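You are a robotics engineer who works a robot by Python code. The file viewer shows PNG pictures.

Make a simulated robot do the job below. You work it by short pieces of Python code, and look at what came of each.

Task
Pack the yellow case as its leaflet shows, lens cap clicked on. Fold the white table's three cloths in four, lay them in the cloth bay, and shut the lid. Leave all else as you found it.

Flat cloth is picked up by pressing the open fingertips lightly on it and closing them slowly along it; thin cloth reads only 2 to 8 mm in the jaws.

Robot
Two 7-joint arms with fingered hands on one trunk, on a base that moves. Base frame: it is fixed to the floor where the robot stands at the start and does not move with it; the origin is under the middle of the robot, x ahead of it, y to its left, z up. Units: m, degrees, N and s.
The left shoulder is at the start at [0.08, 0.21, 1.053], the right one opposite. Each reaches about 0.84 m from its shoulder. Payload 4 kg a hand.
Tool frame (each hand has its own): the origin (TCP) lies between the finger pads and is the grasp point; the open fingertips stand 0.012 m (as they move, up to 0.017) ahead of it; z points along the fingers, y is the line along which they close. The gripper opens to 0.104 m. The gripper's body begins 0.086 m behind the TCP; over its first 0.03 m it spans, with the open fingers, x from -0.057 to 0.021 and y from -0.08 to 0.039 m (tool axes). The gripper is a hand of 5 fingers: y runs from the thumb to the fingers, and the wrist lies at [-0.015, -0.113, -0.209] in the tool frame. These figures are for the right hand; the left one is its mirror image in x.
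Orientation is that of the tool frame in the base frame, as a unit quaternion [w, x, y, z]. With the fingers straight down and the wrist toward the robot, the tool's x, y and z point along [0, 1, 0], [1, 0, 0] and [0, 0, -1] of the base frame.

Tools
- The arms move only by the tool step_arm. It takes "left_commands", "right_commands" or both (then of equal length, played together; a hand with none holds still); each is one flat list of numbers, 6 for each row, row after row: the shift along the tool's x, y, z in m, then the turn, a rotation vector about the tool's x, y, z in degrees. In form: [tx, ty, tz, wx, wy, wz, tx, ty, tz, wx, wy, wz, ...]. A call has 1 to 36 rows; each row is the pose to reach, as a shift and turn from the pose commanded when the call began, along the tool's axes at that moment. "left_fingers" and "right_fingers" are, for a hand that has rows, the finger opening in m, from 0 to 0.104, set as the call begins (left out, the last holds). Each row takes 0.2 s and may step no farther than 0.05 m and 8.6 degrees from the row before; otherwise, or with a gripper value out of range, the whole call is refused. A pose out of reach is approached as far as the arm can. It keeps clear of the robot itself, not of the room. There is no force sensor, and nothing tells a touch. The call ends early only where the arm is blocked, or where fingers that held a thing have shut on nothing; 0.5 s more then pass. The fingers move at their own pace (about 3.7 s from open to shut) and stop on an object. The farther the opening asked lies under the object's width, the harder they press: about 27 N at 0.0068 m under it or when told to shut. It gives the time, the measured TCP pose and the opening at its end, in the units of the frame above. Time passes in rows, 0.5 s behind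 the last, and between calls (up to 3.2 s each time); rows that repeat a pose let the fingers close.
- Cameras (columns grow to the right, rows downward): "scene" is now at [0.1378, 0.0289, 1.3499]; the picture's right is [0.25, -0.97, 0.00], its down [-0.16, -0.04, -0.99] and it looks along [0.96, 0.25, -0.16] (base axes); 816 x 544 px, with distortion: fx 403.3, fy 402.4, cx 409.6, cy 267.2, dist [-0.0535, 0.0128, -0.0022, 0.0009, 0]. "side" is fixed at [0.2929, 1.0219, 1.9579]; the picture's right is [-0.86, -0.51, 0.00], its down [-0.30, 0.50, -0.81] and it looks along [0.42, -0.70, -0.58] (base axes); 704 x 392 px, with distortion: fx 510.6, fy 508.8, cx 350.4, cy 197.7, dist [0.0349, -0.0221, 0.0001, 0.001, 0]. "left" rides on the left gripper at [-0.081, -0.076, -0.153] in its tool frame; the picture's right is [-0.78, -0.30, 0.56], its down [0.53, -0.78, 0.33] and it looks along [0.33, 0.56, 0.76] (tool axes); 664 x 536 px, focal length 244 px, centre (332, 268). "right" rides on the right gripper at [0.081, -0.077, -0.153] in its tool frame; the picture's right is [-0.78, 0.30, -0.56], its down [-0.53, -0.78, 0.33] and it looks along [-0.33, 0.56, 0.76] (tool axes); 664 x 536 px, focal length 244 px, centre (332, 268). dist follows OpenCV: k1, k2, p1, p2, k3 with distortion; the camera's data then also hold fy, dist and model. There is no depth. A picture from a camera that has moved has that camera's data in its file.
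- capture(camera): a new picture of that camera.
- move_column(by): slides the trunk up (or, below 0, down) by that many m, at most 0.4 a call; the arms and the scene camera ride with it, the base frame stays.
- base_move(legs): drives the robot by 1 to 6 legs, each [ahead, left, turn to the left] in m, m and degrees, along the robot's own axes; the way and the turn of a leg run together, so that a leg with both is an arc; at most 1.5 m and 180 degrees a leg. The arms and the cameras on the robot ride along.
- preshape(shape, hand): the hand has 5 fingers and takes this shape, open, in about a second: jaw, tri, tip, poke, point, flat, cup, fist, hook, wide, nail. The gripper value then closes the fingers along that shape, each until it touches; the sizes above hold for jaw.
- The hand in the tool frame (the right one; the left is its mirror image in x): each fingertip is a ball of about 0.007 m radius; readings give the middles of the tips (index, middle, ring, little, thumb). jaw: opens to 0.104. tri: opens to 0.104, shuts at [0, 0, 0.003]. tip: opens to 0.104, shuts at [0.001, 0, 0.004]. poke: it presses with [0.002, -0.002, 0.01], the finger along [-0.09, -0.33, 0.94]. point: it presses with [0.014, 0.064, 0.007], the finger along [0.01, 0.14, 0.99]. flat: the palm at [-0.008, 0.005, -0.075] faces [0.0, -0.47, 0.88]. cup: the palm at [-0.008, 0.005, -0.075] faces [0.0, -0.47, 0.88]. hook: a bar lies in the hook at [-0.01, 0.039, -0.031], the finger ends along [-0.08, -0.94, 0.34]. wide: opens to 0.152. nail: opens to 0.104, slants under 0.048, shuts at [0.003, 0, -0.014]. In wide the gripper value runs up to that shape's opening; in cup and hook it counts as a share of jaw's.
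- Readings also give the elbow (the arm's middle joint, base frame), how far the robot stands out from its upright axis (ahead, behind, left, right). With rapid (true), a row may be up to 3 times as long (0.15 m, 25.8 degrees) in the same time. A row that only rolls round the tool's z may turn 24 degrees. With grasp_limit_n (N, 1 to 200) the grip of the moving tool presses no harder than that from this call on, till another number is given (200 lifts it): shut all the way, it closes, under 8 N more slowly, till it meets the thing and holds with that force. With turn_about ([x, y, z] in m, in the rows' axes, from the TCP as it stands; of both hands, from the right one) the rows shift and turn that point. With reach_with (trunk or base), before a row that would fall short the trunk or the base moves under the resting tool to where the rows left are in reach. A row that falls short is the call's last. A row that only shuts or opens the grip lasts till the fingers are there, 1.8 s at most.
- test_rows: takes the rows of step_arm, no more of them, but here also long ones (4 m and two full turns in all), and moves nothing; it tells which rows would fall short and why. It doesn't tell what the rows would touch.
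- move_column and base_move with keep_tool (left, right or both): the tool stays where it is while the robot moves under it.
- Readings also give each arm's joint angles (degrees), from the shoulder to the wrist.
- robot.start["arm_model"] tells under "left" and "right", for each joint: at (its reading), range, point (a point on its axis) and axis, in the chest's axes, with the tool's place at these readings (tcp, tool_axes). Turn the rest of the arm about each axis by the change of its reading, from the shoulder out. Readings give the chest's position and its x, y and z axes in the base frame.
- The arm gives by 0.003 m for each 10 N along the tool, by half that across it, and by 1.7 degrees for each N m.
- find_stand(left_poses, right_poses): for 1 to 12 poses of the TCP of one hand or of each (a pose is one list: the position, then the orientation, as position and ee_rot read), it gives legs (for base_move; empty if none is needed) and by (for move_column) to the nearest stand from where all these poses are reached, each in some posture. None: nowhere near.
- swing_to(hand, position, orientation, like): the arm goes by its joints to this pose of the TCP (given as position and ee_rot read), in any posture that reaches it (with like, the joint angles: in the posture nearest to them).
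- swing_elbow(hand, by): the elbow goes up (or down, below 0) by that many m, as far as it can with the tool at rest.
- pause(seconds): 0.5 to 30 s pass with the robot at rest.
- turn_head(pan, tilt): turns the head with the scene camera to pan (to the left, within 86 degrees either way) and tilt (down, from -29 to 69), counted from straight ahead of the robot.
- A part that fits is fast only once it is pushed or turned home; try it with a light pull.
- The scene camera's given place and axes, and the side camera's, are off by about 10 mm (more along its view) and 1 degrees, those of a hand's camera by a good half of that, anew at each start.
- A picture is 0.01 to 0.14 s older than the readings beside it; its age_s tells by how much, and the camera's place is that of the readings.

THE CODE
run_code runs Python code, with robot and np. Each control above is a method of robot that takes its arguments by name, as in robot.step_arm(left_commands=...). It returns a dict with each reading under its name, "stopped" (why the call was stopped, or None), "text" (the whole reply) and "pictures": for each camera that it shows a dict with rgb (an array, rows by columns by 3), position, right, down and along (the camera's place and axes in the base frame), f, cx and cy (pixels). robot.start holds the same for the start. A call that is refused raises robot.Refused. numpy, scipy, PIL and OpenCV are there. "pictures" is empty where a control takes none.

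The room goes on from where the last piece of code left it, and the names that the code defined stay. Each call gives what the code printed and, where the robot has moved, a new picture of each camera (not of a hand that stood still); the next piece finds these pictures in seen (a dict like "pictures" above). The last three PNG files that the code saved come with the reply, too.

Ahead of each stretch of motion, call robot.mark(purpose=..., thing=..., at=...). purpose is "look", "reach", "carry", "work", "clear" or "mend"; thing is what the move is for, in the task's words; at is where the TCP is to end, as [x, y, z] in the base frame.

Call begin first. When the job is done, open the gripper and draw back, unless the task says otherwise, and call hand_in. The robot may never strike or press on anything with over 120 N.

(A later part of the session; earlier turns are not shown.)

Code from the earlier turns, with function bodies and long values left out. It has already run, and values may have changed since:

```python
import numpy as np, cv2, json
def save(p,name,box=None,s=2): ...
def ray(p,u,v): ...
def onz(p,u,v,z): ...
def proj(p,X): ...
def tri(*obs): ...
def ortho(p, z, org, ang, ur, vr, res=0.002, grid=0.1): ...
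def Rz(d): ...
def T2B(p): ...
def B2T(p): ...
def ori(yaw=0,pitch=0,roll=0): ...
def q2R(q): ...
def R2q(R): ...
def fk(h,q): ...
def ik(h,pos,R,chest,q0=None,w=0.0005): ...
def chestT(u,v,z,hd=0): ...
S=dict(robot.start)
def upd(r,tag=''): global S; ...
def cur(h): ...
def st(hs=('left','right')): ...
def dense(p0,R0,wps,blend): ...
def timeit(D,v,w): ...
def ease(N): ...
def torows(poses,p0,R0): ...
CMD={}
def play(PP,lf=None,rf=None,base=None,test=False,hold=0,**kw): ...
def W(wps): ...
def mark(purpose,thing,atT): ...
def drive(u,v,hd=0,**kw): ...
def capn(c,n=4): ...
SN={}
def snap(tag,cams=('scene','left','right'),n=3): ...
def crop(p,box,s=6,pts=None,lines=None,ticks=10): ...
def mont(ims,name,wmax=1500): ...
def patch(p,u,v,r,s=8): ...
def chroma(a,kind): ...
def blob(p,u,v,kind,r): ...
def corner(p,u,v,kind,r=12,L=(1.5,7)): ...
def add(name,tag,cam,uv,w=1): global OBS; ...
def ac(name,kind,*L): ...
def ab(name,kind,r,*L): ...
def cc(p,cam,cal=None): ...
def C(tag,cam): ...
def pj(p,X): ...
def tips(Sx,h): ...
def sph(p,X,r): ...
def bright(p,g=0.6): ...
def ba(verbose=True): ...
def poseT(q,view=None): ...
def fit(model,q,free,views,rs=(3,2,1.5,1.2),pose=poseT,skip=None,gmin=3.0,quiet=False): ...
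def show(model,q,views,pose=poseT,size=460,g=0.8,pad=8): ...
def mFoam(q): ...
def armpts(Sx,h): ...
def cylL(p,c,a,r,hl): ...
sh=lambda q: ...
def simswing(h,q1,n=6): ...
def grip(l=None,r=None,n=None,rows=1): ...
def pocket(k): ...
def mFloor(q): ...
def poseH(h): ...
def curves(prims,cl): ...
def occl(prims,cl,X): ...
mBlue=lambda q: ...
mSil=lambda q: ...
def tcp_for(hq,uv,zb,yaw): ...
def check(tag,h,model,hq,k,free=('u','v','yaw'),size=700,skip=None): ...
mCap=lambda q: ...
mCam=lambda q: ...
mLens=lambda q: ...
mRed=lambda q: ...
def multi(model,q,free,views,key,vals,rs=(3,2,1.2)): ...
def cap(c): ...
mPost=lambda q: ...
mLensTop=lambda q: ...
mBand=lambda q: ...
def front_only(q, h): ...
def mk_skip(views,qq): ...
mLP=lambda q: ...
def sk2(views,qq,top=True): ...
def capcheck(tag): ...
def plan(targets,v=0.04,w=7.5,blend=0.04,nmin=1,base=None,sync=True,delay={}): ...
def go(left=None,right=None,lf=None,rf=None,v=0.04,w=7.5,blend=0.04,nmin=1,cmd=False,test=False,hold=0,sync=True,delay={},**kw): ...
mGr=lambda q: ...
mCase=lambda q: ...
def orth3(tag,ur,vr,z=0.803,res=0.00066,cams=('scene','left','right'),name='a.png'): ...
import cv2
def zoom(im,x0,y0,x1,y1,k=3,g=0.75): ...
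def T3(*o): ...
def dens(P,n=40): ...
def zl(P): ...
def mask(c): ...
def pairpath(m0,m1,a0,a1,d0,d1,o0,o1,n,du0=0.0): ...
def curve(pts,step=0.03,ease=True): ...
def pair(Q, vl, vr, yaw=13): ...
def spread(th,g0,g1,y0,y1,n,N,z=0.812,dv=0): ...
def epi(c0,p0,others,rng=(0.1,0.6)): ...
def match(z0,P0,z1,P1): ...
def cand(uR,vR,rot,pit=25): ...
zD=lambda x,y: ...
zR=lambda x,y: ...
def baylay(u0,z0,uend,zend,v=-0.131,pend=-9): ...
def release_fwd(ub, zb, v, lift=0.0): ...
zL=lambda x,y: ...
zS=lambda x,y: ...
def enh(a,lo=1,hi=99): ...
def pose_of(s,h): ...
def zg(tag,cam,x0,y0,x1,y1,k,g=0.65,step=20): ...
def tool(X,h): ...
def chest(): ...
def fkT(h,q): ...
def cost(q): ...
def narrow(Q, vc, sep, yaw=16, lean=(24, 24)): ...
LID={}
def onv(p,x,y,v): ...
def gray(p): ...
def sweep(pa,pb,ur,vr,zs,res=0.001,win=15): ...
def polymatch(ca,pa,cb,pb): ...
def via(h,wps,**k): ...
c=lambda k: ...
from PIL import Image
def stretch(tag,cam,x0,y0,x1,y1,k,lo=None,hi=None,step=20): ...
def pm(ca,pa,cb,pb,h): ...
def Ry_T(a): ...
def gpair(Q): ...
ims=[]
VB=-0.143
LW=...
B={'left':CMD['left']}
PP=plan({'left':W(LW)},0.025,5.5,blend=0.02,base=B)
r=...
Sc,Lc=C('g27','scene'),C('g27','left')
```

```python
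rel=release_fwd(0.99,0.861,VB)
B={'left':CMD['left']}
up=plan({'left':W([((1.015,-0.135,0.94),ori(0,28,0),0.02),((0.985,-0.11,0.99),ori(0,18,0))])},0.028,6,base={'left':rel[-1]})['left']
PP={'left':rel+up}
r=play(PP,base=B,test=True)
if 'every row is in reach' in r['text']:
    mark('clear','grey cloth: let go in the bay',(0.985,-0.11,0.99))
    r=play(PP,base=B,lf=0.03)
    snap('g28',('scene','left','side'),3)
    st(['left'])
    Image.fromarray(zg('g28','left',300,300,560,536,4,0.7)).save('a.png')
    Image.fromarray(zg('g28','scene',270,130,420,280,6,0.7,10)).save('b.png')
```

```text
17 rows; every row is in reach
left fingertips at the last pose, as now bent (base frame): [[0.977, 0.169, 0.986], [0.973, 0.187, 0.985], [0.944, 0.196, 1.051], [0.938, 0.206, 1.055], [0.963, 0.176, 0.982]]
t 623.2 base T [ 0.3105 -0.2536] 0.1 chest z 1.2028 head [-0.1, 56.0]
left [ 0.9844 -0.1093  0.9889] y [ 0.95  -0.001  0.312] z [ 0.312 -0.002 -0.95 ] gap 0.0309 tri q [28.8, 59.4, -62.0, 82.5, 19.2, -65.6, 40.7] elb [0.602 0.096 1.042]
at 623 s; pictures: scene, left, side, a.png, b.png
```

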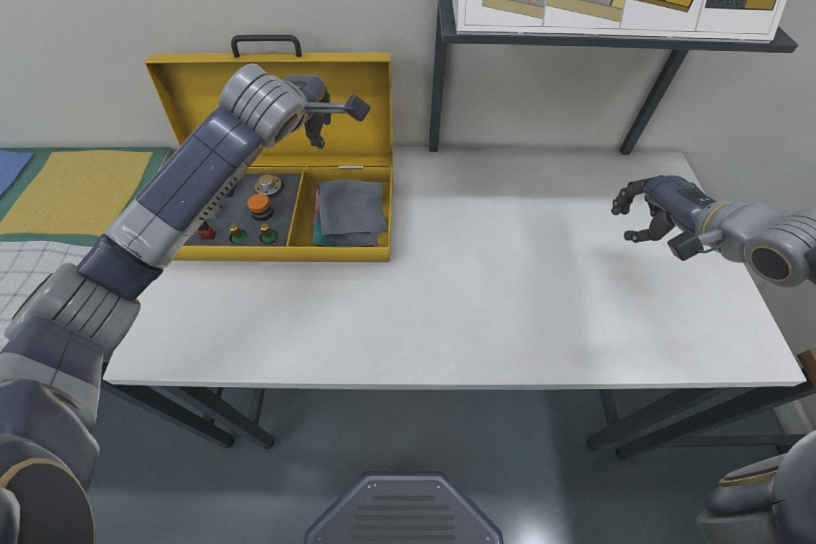

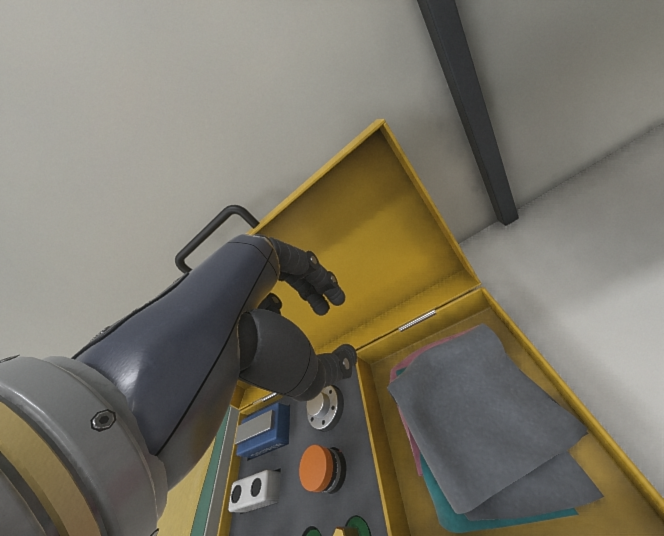

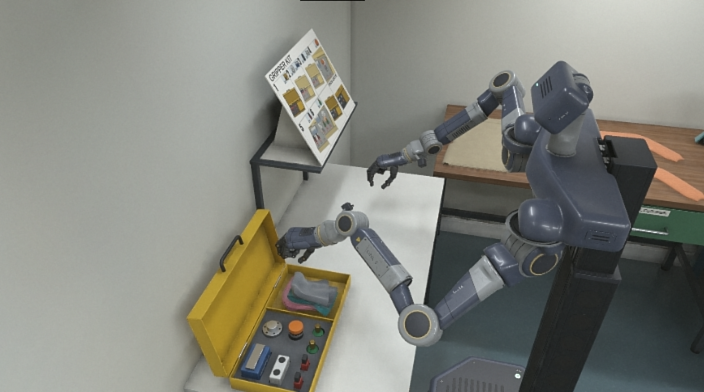

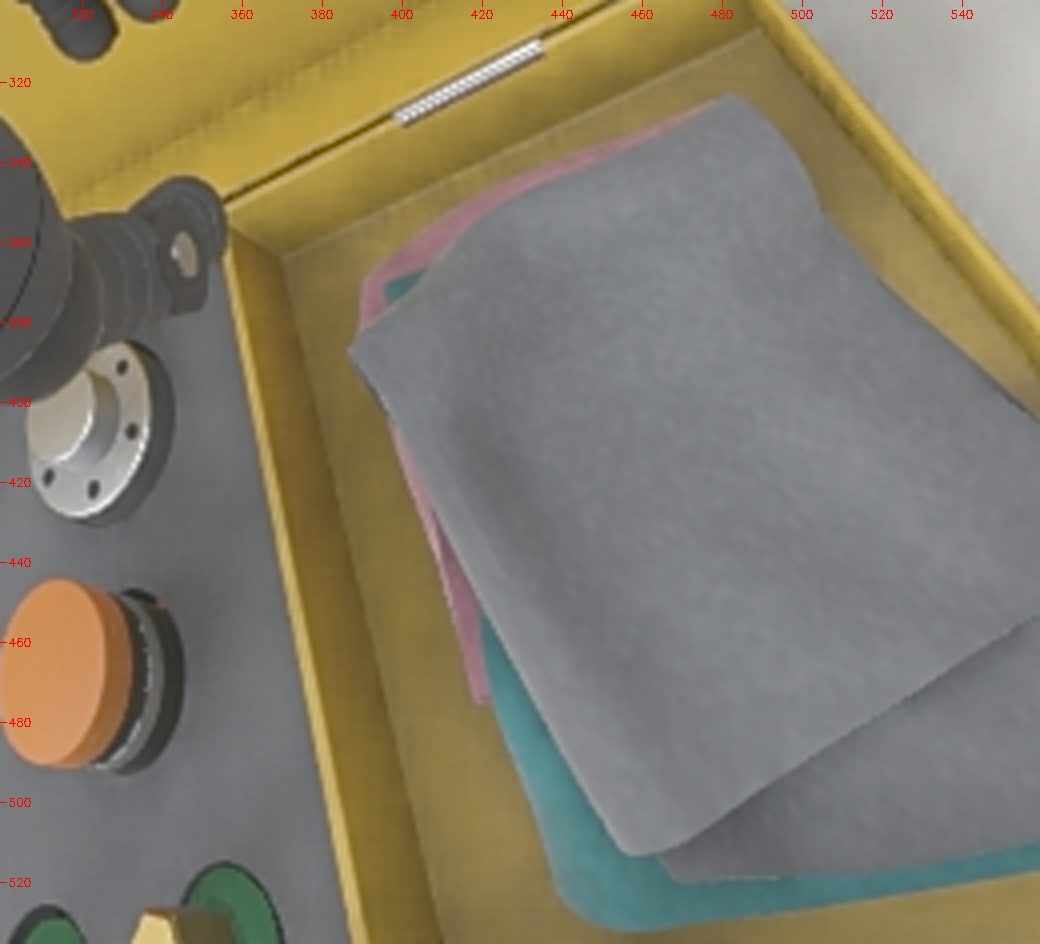

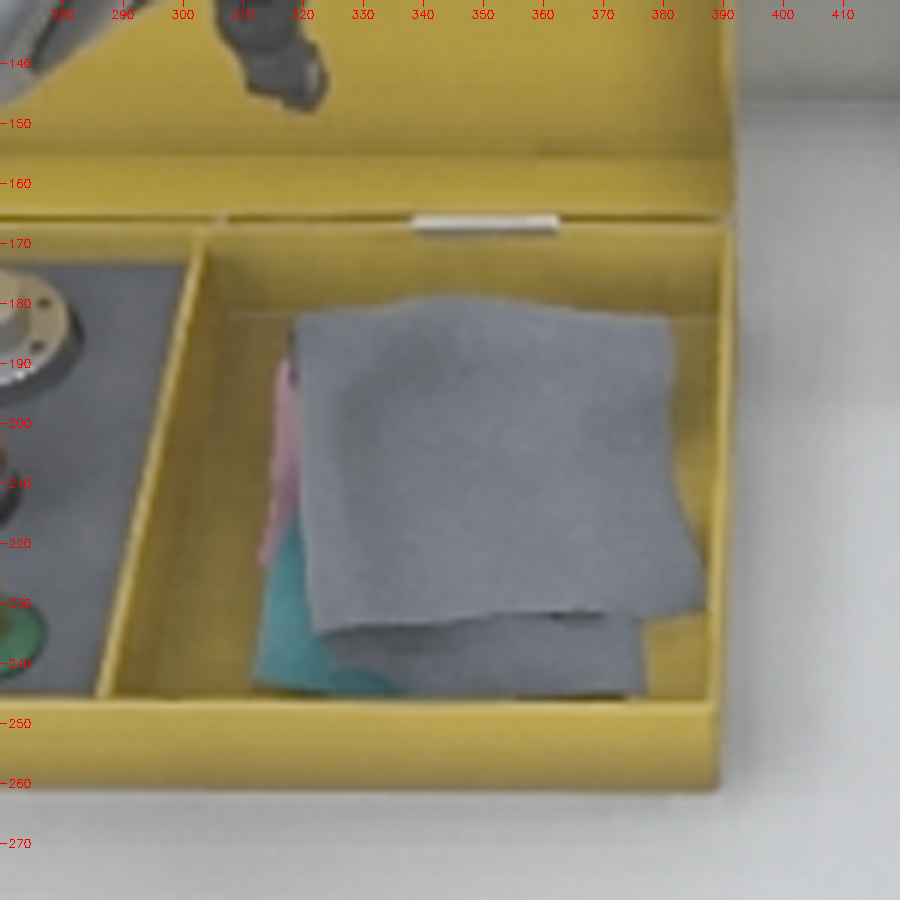

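```python
Sc,Lc,Sd=C('g28','scene'),C('g28','left'),C('g28','side')
print('farL',T3((Sc,318.5,183),(Lc,387,387)),'farR',T3((Sc,380.5,182.5),(Lc,483,323.5)),'far mid',T3((Sc,346,178.5),(Lc,424,350)))
print('nearL',T3((Sc,322.5,235),(Lc,457,513)),'D',T3((Sc,387,231),(Lc,588,432)),'C',T3((Sc,377,245),(Lc,603,497)))
Image.fromarray(zg('g28','left',160,185,290,295,8,0.6,10)).save('a.png')
Image.fromarray(np.vstack([zg('g28','scene',215,22,325,72,10,0.6,10),zg('g28','side',200,225,310,285,10,0.6,10)])).save('b.png')
Image.fromarray(zg('g28','left',330,240,520,380,6,0.7,10)).save('c.png')
```

```text
farL (array([ 0.9816, -0.0862,  0.868 ]), [0.0001, 0.0001]) farR (array([ 1.0191, -0.2015,  0.8334]), [0.0006, 0.0006]) far mid (array([ 1.0085, -0.135 ,  0.8543]), [0.0002, 0.0002])
nearL (array([ 0.8857, -0.0994,  0.8283]), [0.0001, 0.0001]) D (array([ 0.9158, -0.2182,  0.8045]), [0.0003, 0.0003]) C (array([ 0.8802, -0.1995,  0.8058]), [0.0005, 0.0005])
at 623 s; pictures: a.png, b.png, c.png
```

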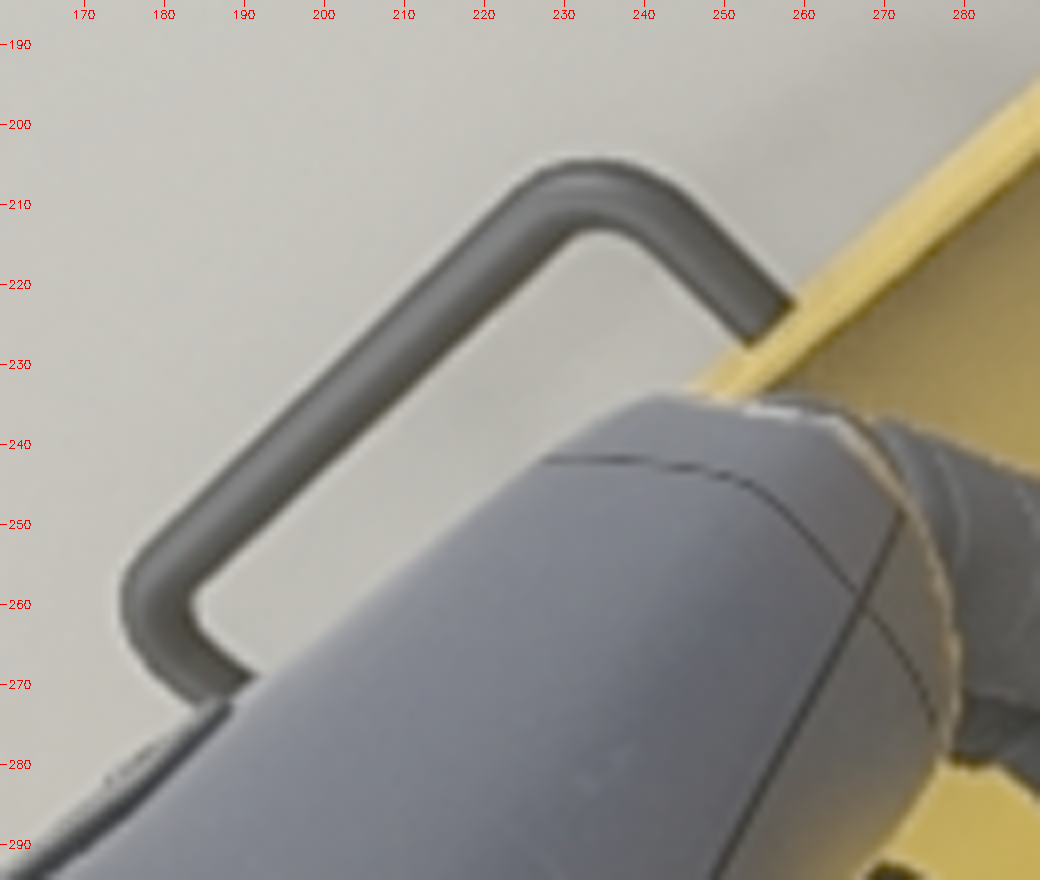

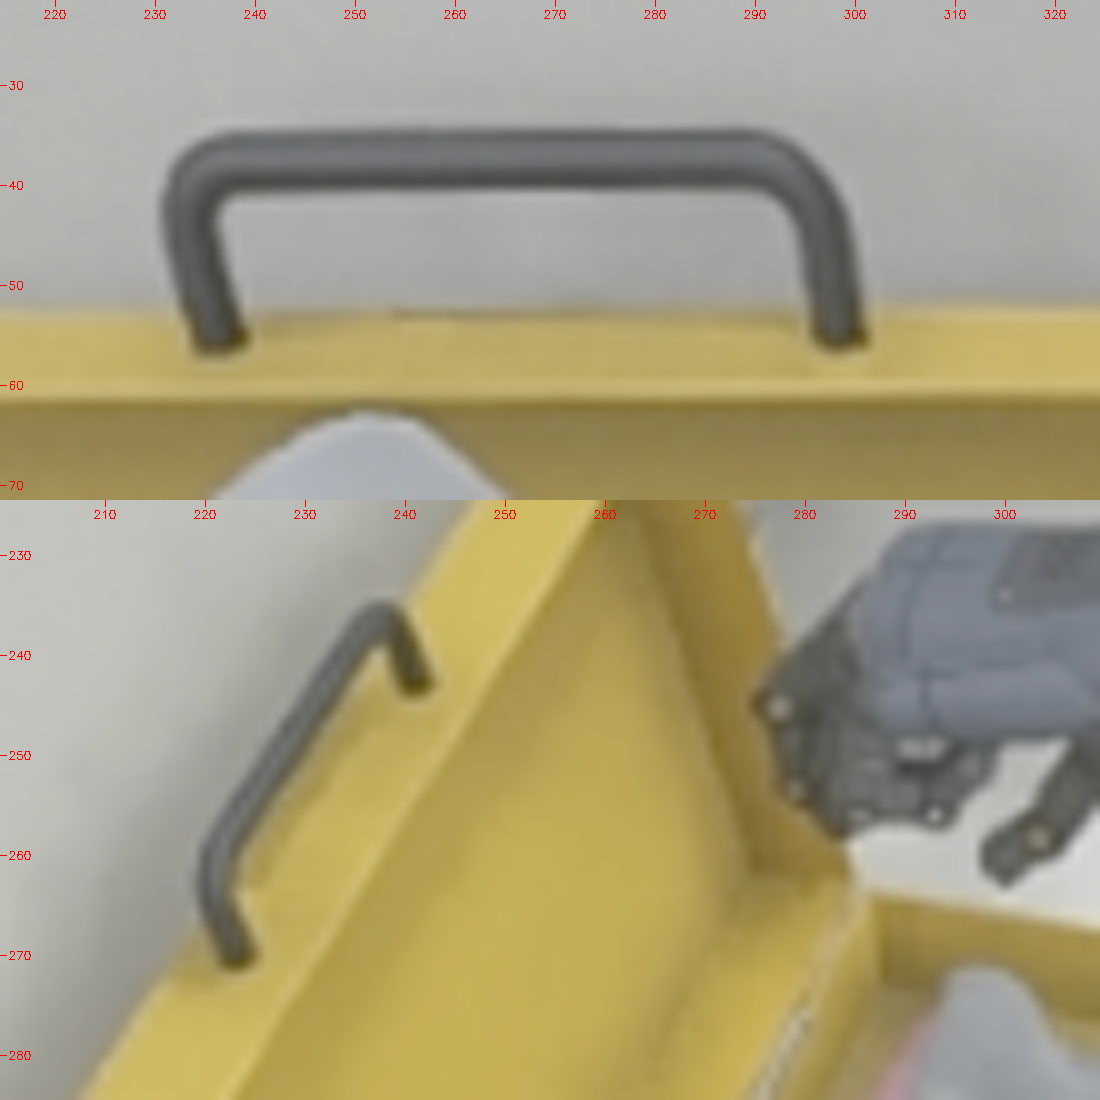

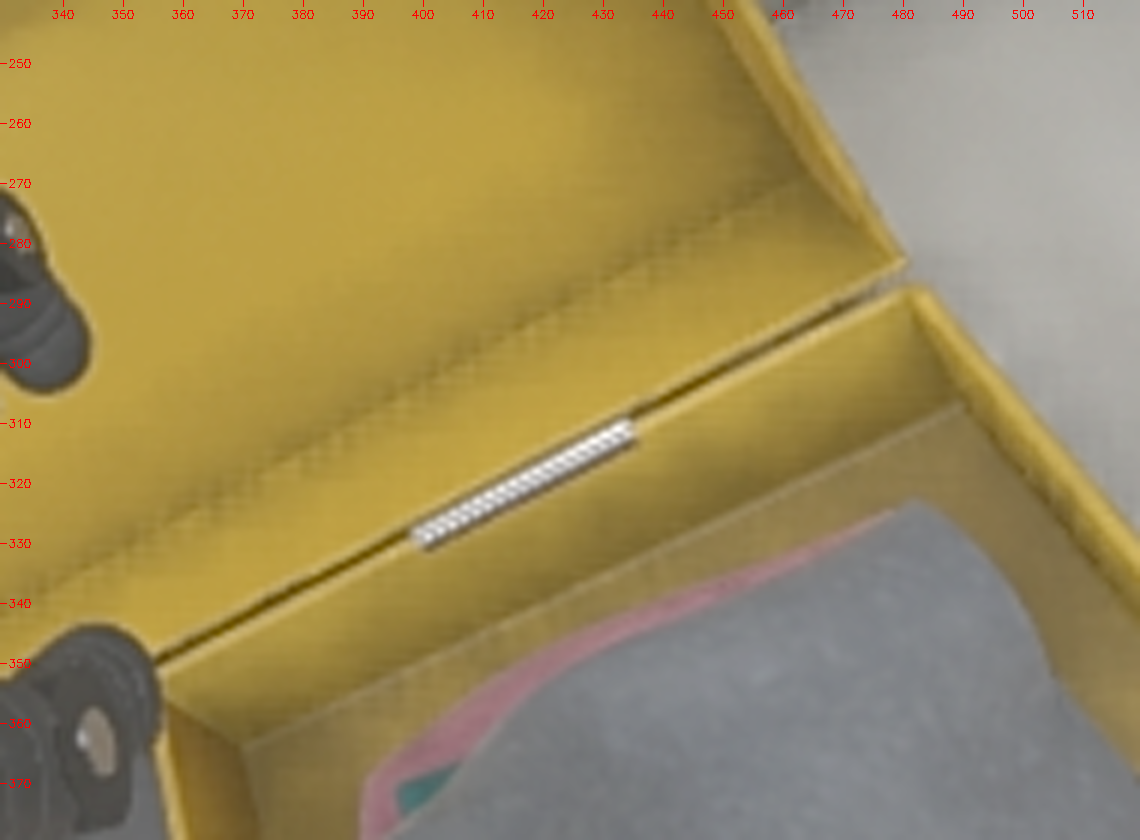

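```python
print('cornerR',T3((Sc,295.5,37.2),(Lc,234.5,205.3)),'cornerL',T3((Sc,231.7,37.6),(Lc,175,260)))
pm(Lc,[(186,249.8),(205,232.3),(224,214.8)],Sc,[(232,37.6),(296,37.2)],'left')
print('hinge',T3((Sc,338.3,166.6),(Lc,399,329.3)),T3((Sc,362.5,166.6),(Lc,435,311)))
print('rimR',T3((Sc,391,61),(Lc,382.5,119)))
Sc0=C('g17','scene')
print('left hinge',B2T(onz(Sc0,216,167.3,0.845)),B2T(onz(Sc0,238.5,167.2,0.845)),'right hinge',B2T(onz(Sc0,338.3,166.6,0.845)),B2T(onz(Sc0,362.5,166.6,0.845)))
print('bar thick',5.7/403*np.dot(T2B((1.113,-0.012,1.08))-Sc['position'],Sc['along']))
print('feet',B2T(onz(Sc,236.5,55.3,1.0505)),B2T(onz(Sc,298.5,55.2,1.0505)))
Image.fromarray(zg('g17','scene',140,20,410,275,4,0.7,20)).save('a.png')
Image.fromarray(zg('g28','left',355,100,415,160,10,0.7,10)).save('b.png')
```

```text
cornerR (array([ 1.1157, -0.0645,  1.077 ]), [0.0007, 0.0007]) cornerL (array([1.1167, 0.0444, 1.0776]), [0.0005, 0.0005])
(186, 249.8) 0.0001 [245.3  37.5] [1.115  0.0205 1.0779] [ 0.1299  0.1517 -0.0441]
(205, 232.3) 0.0001 [265.5  37.4] [ 1.1166 -0.0136  1.0771] [ 0.0957  0.153  -0.0428]
(224, 214.8) 0.0001 [284.4  37.3] [ 1.1179 -0.0457  1.0765] [ 0.0637  0.1541 -0.0418]
hinge (array([ 1.0517, -0.1142,  0.8463]), [0.0001, 0.0001]) (array([ 1.0505, -0.1645,  0.8477]), [0.0, 0.0])
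rimR (array([ 1.0955, -0.2254,  1.0486]), [0.002, 0.002])
left hinge [1.0502 0.1406 0.845 ] [1.0505 0.0932 0.845 ] right hinge [ 1.0529 -0.1144  0.845 ] [ 1.0533 -0.1644  0.845 ]
bar thick 0.009438828160995116
feet [1.1084 0.0432 1.0505] [ 1.1077 -0.066   1.0505]
at 623 s; pictures: a.png, b.png
```

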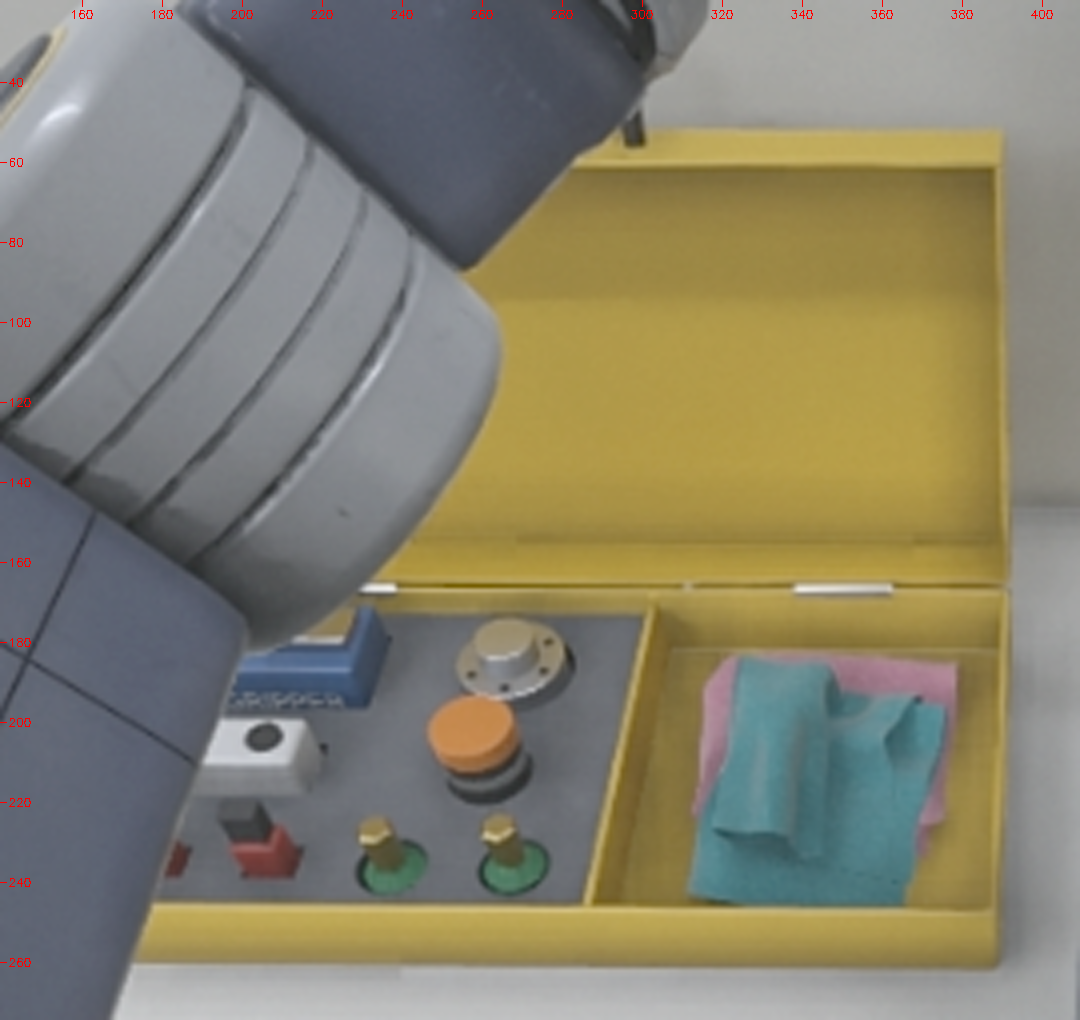

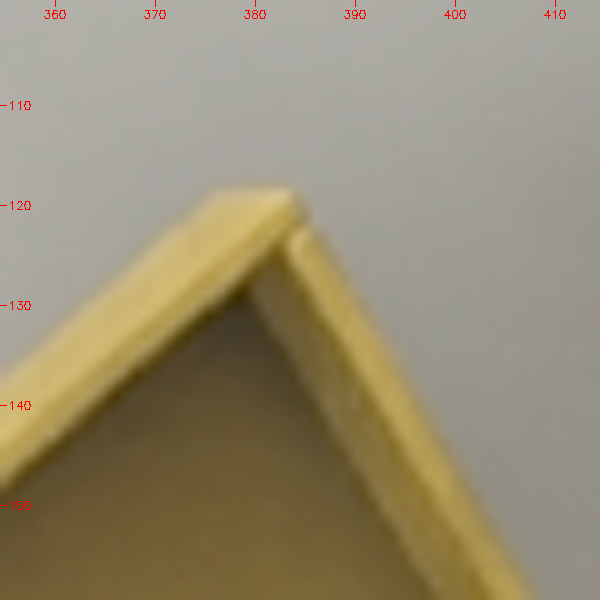

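```python
HG=np.array([1.053,0.845]); BAR=np.array([1.116,1.077]); VH=-0.010
RB=np.linalg.norm(BAR-HG); PH0=np.degrees(np.arctan2(BAR[1]-HG[1],-(BAR[0]-HG[0]))); print(RB,PH0)
def lidpose(ph,d=0.007,dr=0.0):
    p=np.interp(ph,[4,40,75,PH0],[52,41,30,22]); a=np.radians(p); f=np.radians(ph)
    b=HG+(RB+dr)*np.array([-np.cos(f),np.sin(f)]); t=b+d*np.array([np.sin(a),-np.cos(a)])
    return (t[0],VH,t[1]),ori(0,p)
AP=[((1.02,-0.06,1.06),ori(0,20,0)),((1.065,-0.02,1.105),ori(0,22,0)),lidpose(PH0,-0.032)]
arc=[lidpose(ph) for ph in np.linspace(PH0,3.3,16)]
B={'left':CMD['left']}
PP=plan({'left':W(AP)},0.03,6,base=B)
r=robot.test_rows(left_commands=torows(PP['left']+[(T2B(p),R) for p,R in arc],*B['left'])); print(r['text'])
print([np.round(a[0],3) for a in arc[::3]])
```

```text
0.240401747081838 105.19240900955032
every row is in reach
left fingertips at the last pose, as now bent (base frame): [[0.805, 0.223, 0.868], [0.8, 0.239, 0.868], [0.733, 0.236, 0.882], [0.725, 0.246, 0.885], [0.776, 0.223, 0.833]]
[array([ 1.119, -0.01 ,  1.071]), array([ 1.034, -0.01 ,  1.078]), array([ 0.953, -0.01 ,  1.056]), array([ 0.885, -0.01 ,  1.007]), array([ 0.838, -0.01 ,  0.937]), array([ 0.819, -0.01 ,  0.855])]
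at 623 s; pictures: scene, side
```

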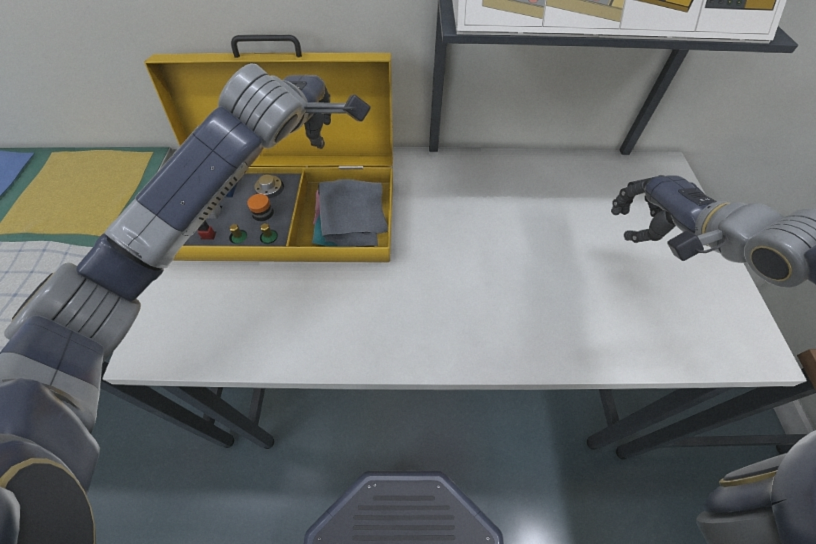

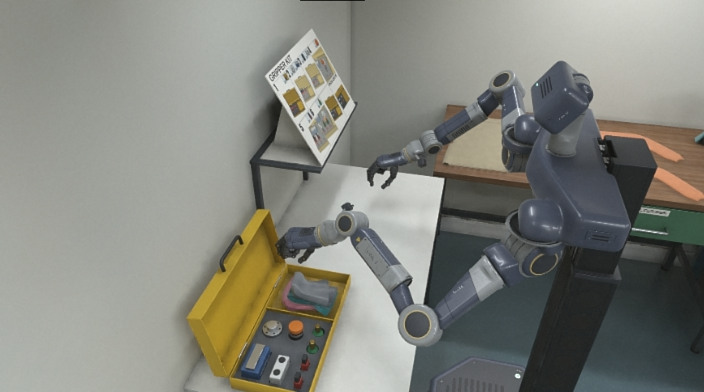

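```python
Image.fromarray(zg('g8','scene',150,155,400,265,5.5,0.75,20)).save('a.png')
Image.fromarray(zg('g20','right',320,0,664,270,3.5,0.9,40)).save('b.png')
Image.fromarray(zg('g10','left',40,0,540,250,2.8,0.9,40)).save('c.png')
```

```text
at 623 s; pictures: a.png, b.png, c.png
```

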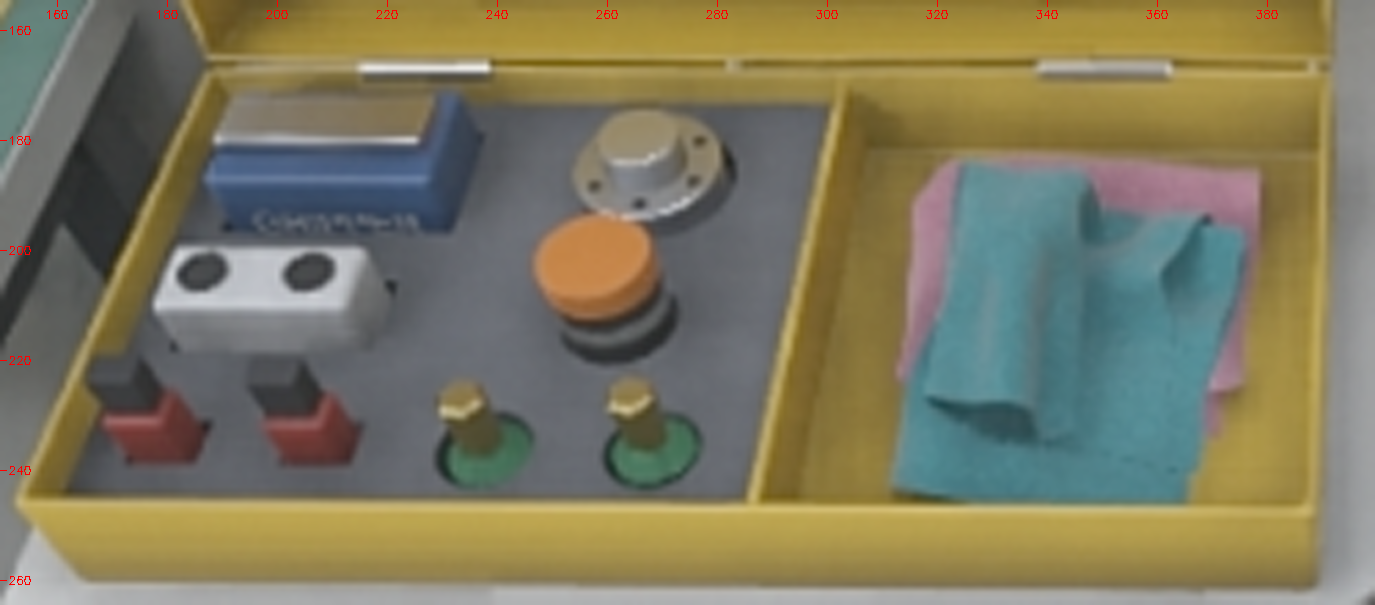

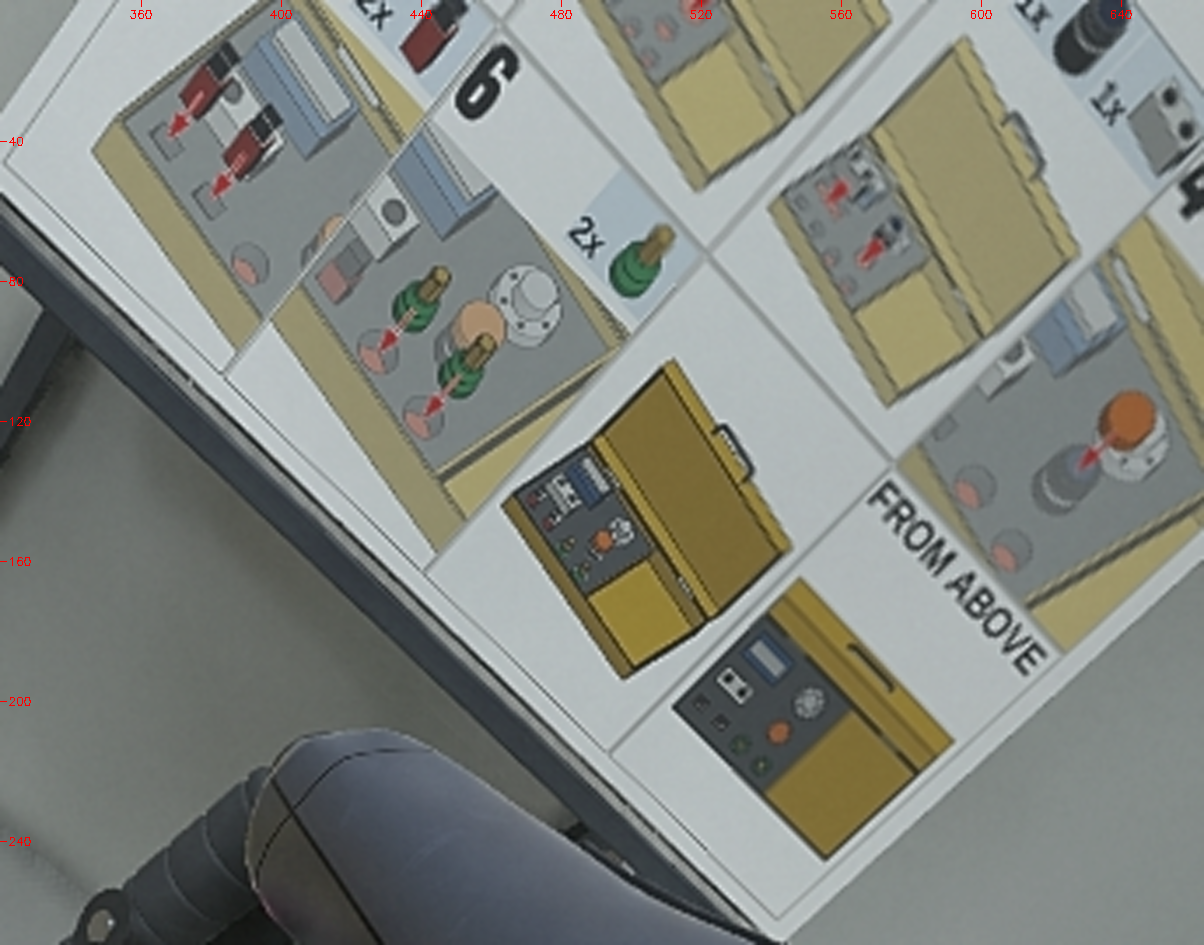

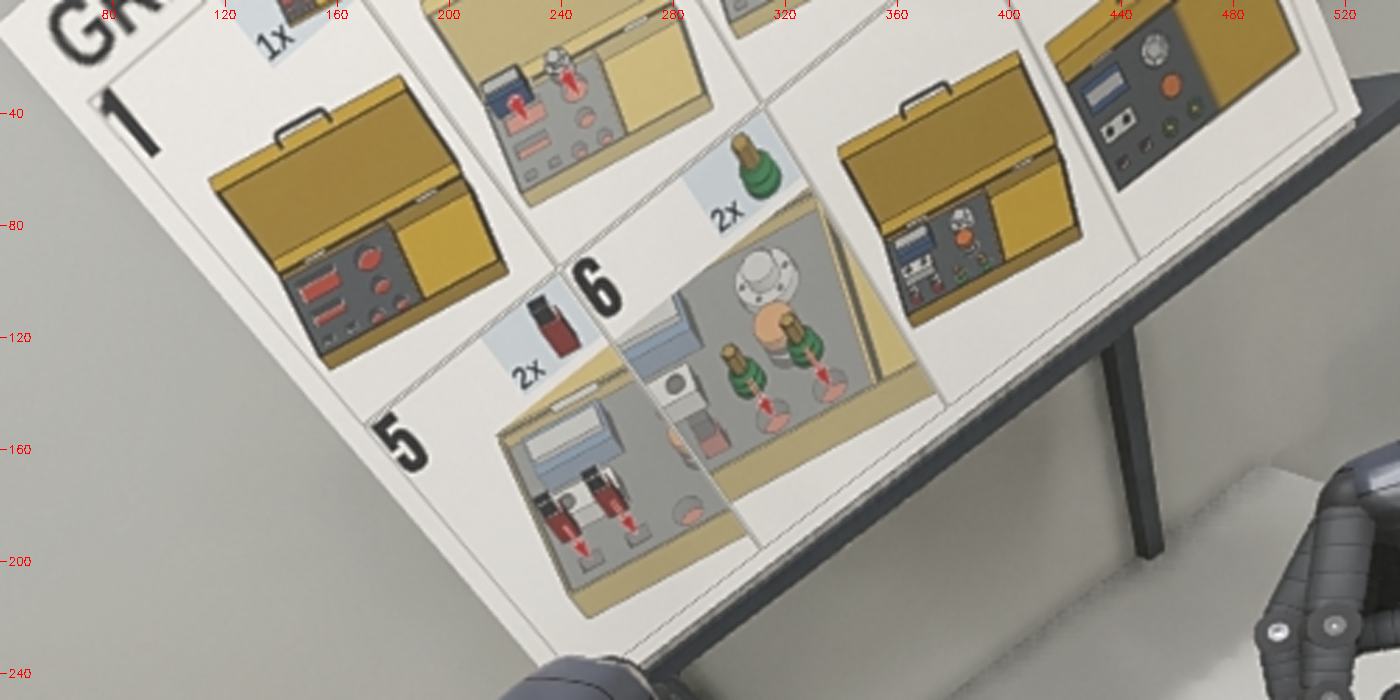

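```python
mark('reach','lid handle',AP[-1][0])
r=play(PP,base=B,lf=0.027)
snap('h1',('scene','left','side'),3); st(['left'])
Lc=C('h1','left')
im=zg('h1','left',230,230,470,440,4.5,0.7)
for v in np.linspace(-0.06,0.04,6):
    x,y=pj(Lc,T2B((BAR[0],v,BAR[1])))[0]; cv2.circle(im,(int((x-230+0.5)*4.5),int((y-230+0.5)*4.5)),4,(255,0,0),-1)
Image.fromarray(im).save('a.png')
```

```text
left off target by [ 0.0001  0.0014 -0.0013]
t 625.5 base T [ 0.3105 -0.2536] 0.1 chest z 1.2026 head [-0.1, 56.0]
left [ 1.1041 -0.0086  1.1054] y [ 0.927 -0.004  0.374] z [ 0.374 -0.007 -0.927] gap 0.0258 tri q [23.3, 80.5, -49.8, 47.5, 39.8, -53.3, 15.6] elb [0.652 0.089 1.14 ]
at 625 s; pictures: scene, left, side, a.png
```

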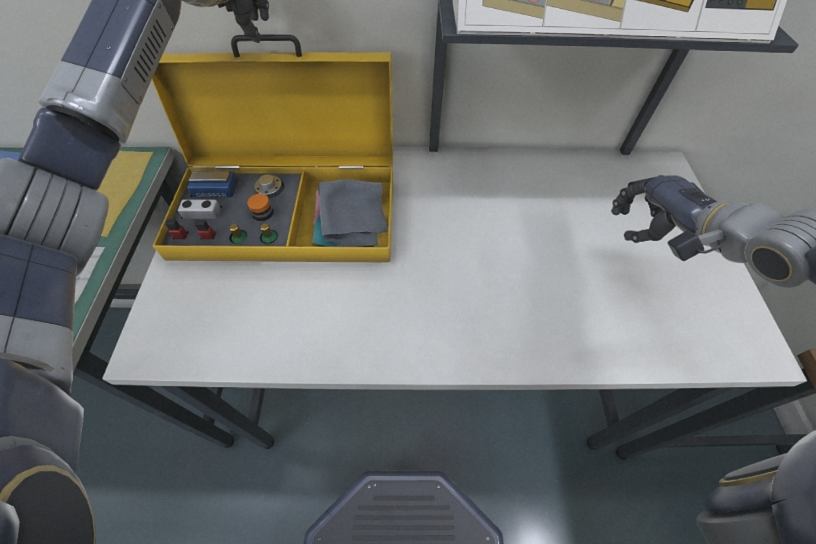

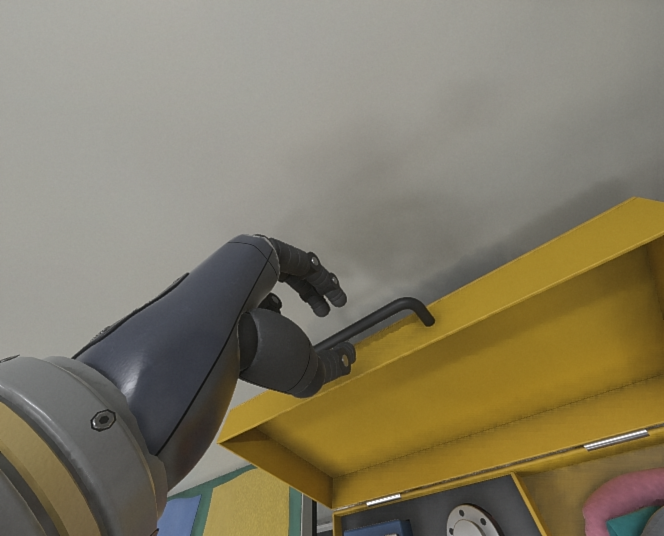

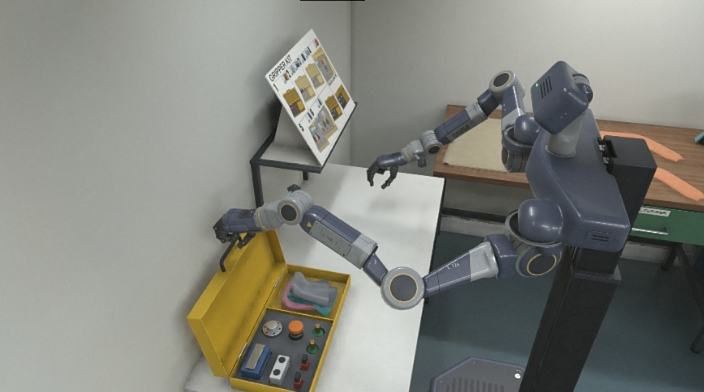

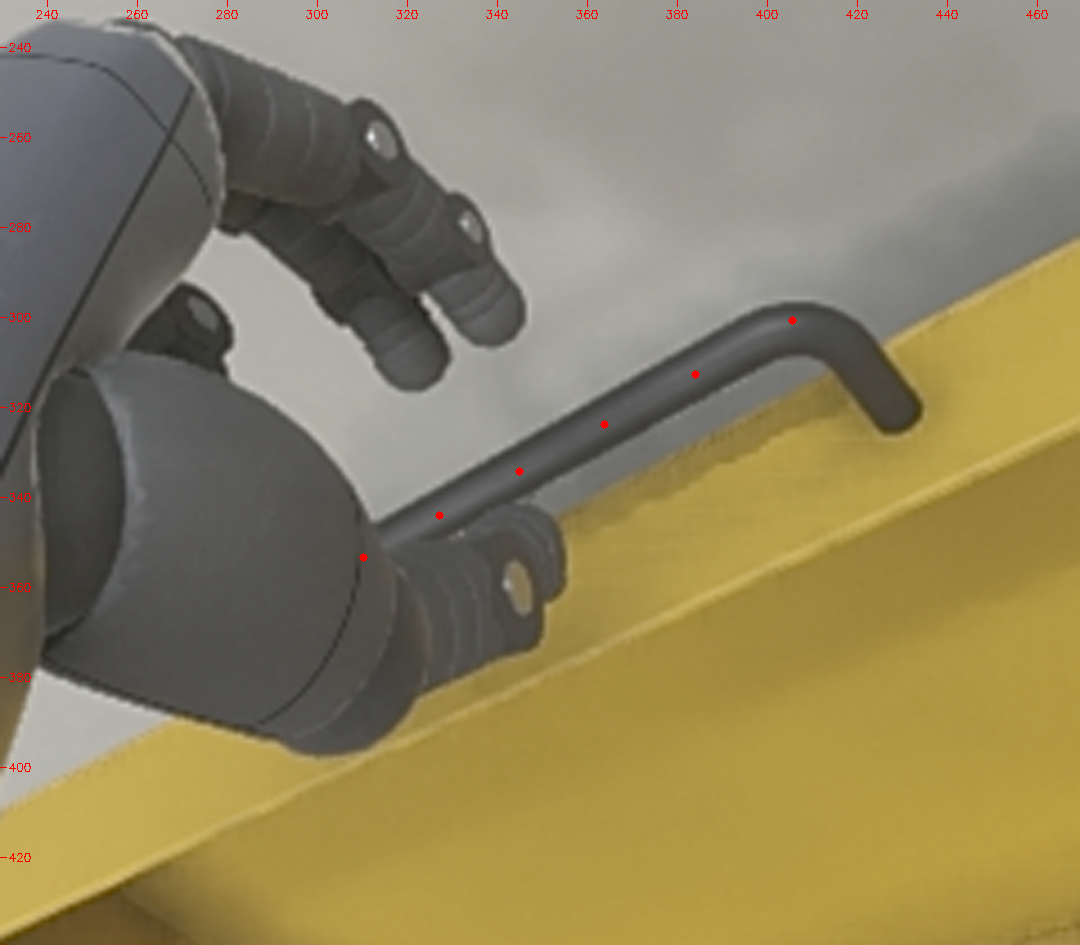

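```python
mark('reach','lid handle',lidpose(PH0)[0])
go(left=[lidpose(PH0,0.004)+(0.012,)],cmd=True)
go(left=[lidpose(PH0,0.007)],cmd=True,lf=0.002,nmin=3,hold=4,grasp_limit_n=7)
snap('h2',('scene','left','side'),3); st(['left']); print(S['left_fingertips'])
Image.fromarray(zg('h2','left',260,240,440,400,6,0.6,10)).save('a.png')
Image.fromarray(np.vstack([zg('h2','scene',215,10,325,72,9,0.6,10),zg('h2','side',200,215,310,285,9,0.6,10)])).save('b.png')
```

```text
left off target by [ 0.0002  0.0009 -0.0012]
left off target by [ 0.0005  0.0016 -0.0011]
t 629.3 base T [ 0.3105 -0.2536] 0.1 chest z 1.2021 head [-0.1, 56.0]
left [ 1.1191 -0.0084  1.0694] y [0.927 0.    0.375] z [ 0.375 -0.005 -0.927] gap 0.0 tri q [21.5, 78.7, -51.6, 42.3, 40.0, -47.4, 14.8] elb [0.655 0.08  1.131]
[[-0.0089, 0.0056, 0.0034], [0.0093, 0.0035, 0.0029], [0.0261, -0.0058, -0.0656], [0.0366, -0.0054, -0.0695], [0.0002, -0.0068, 0.0032]]
at 629 s; pictures: scene, left, side, a.png, b.png
```

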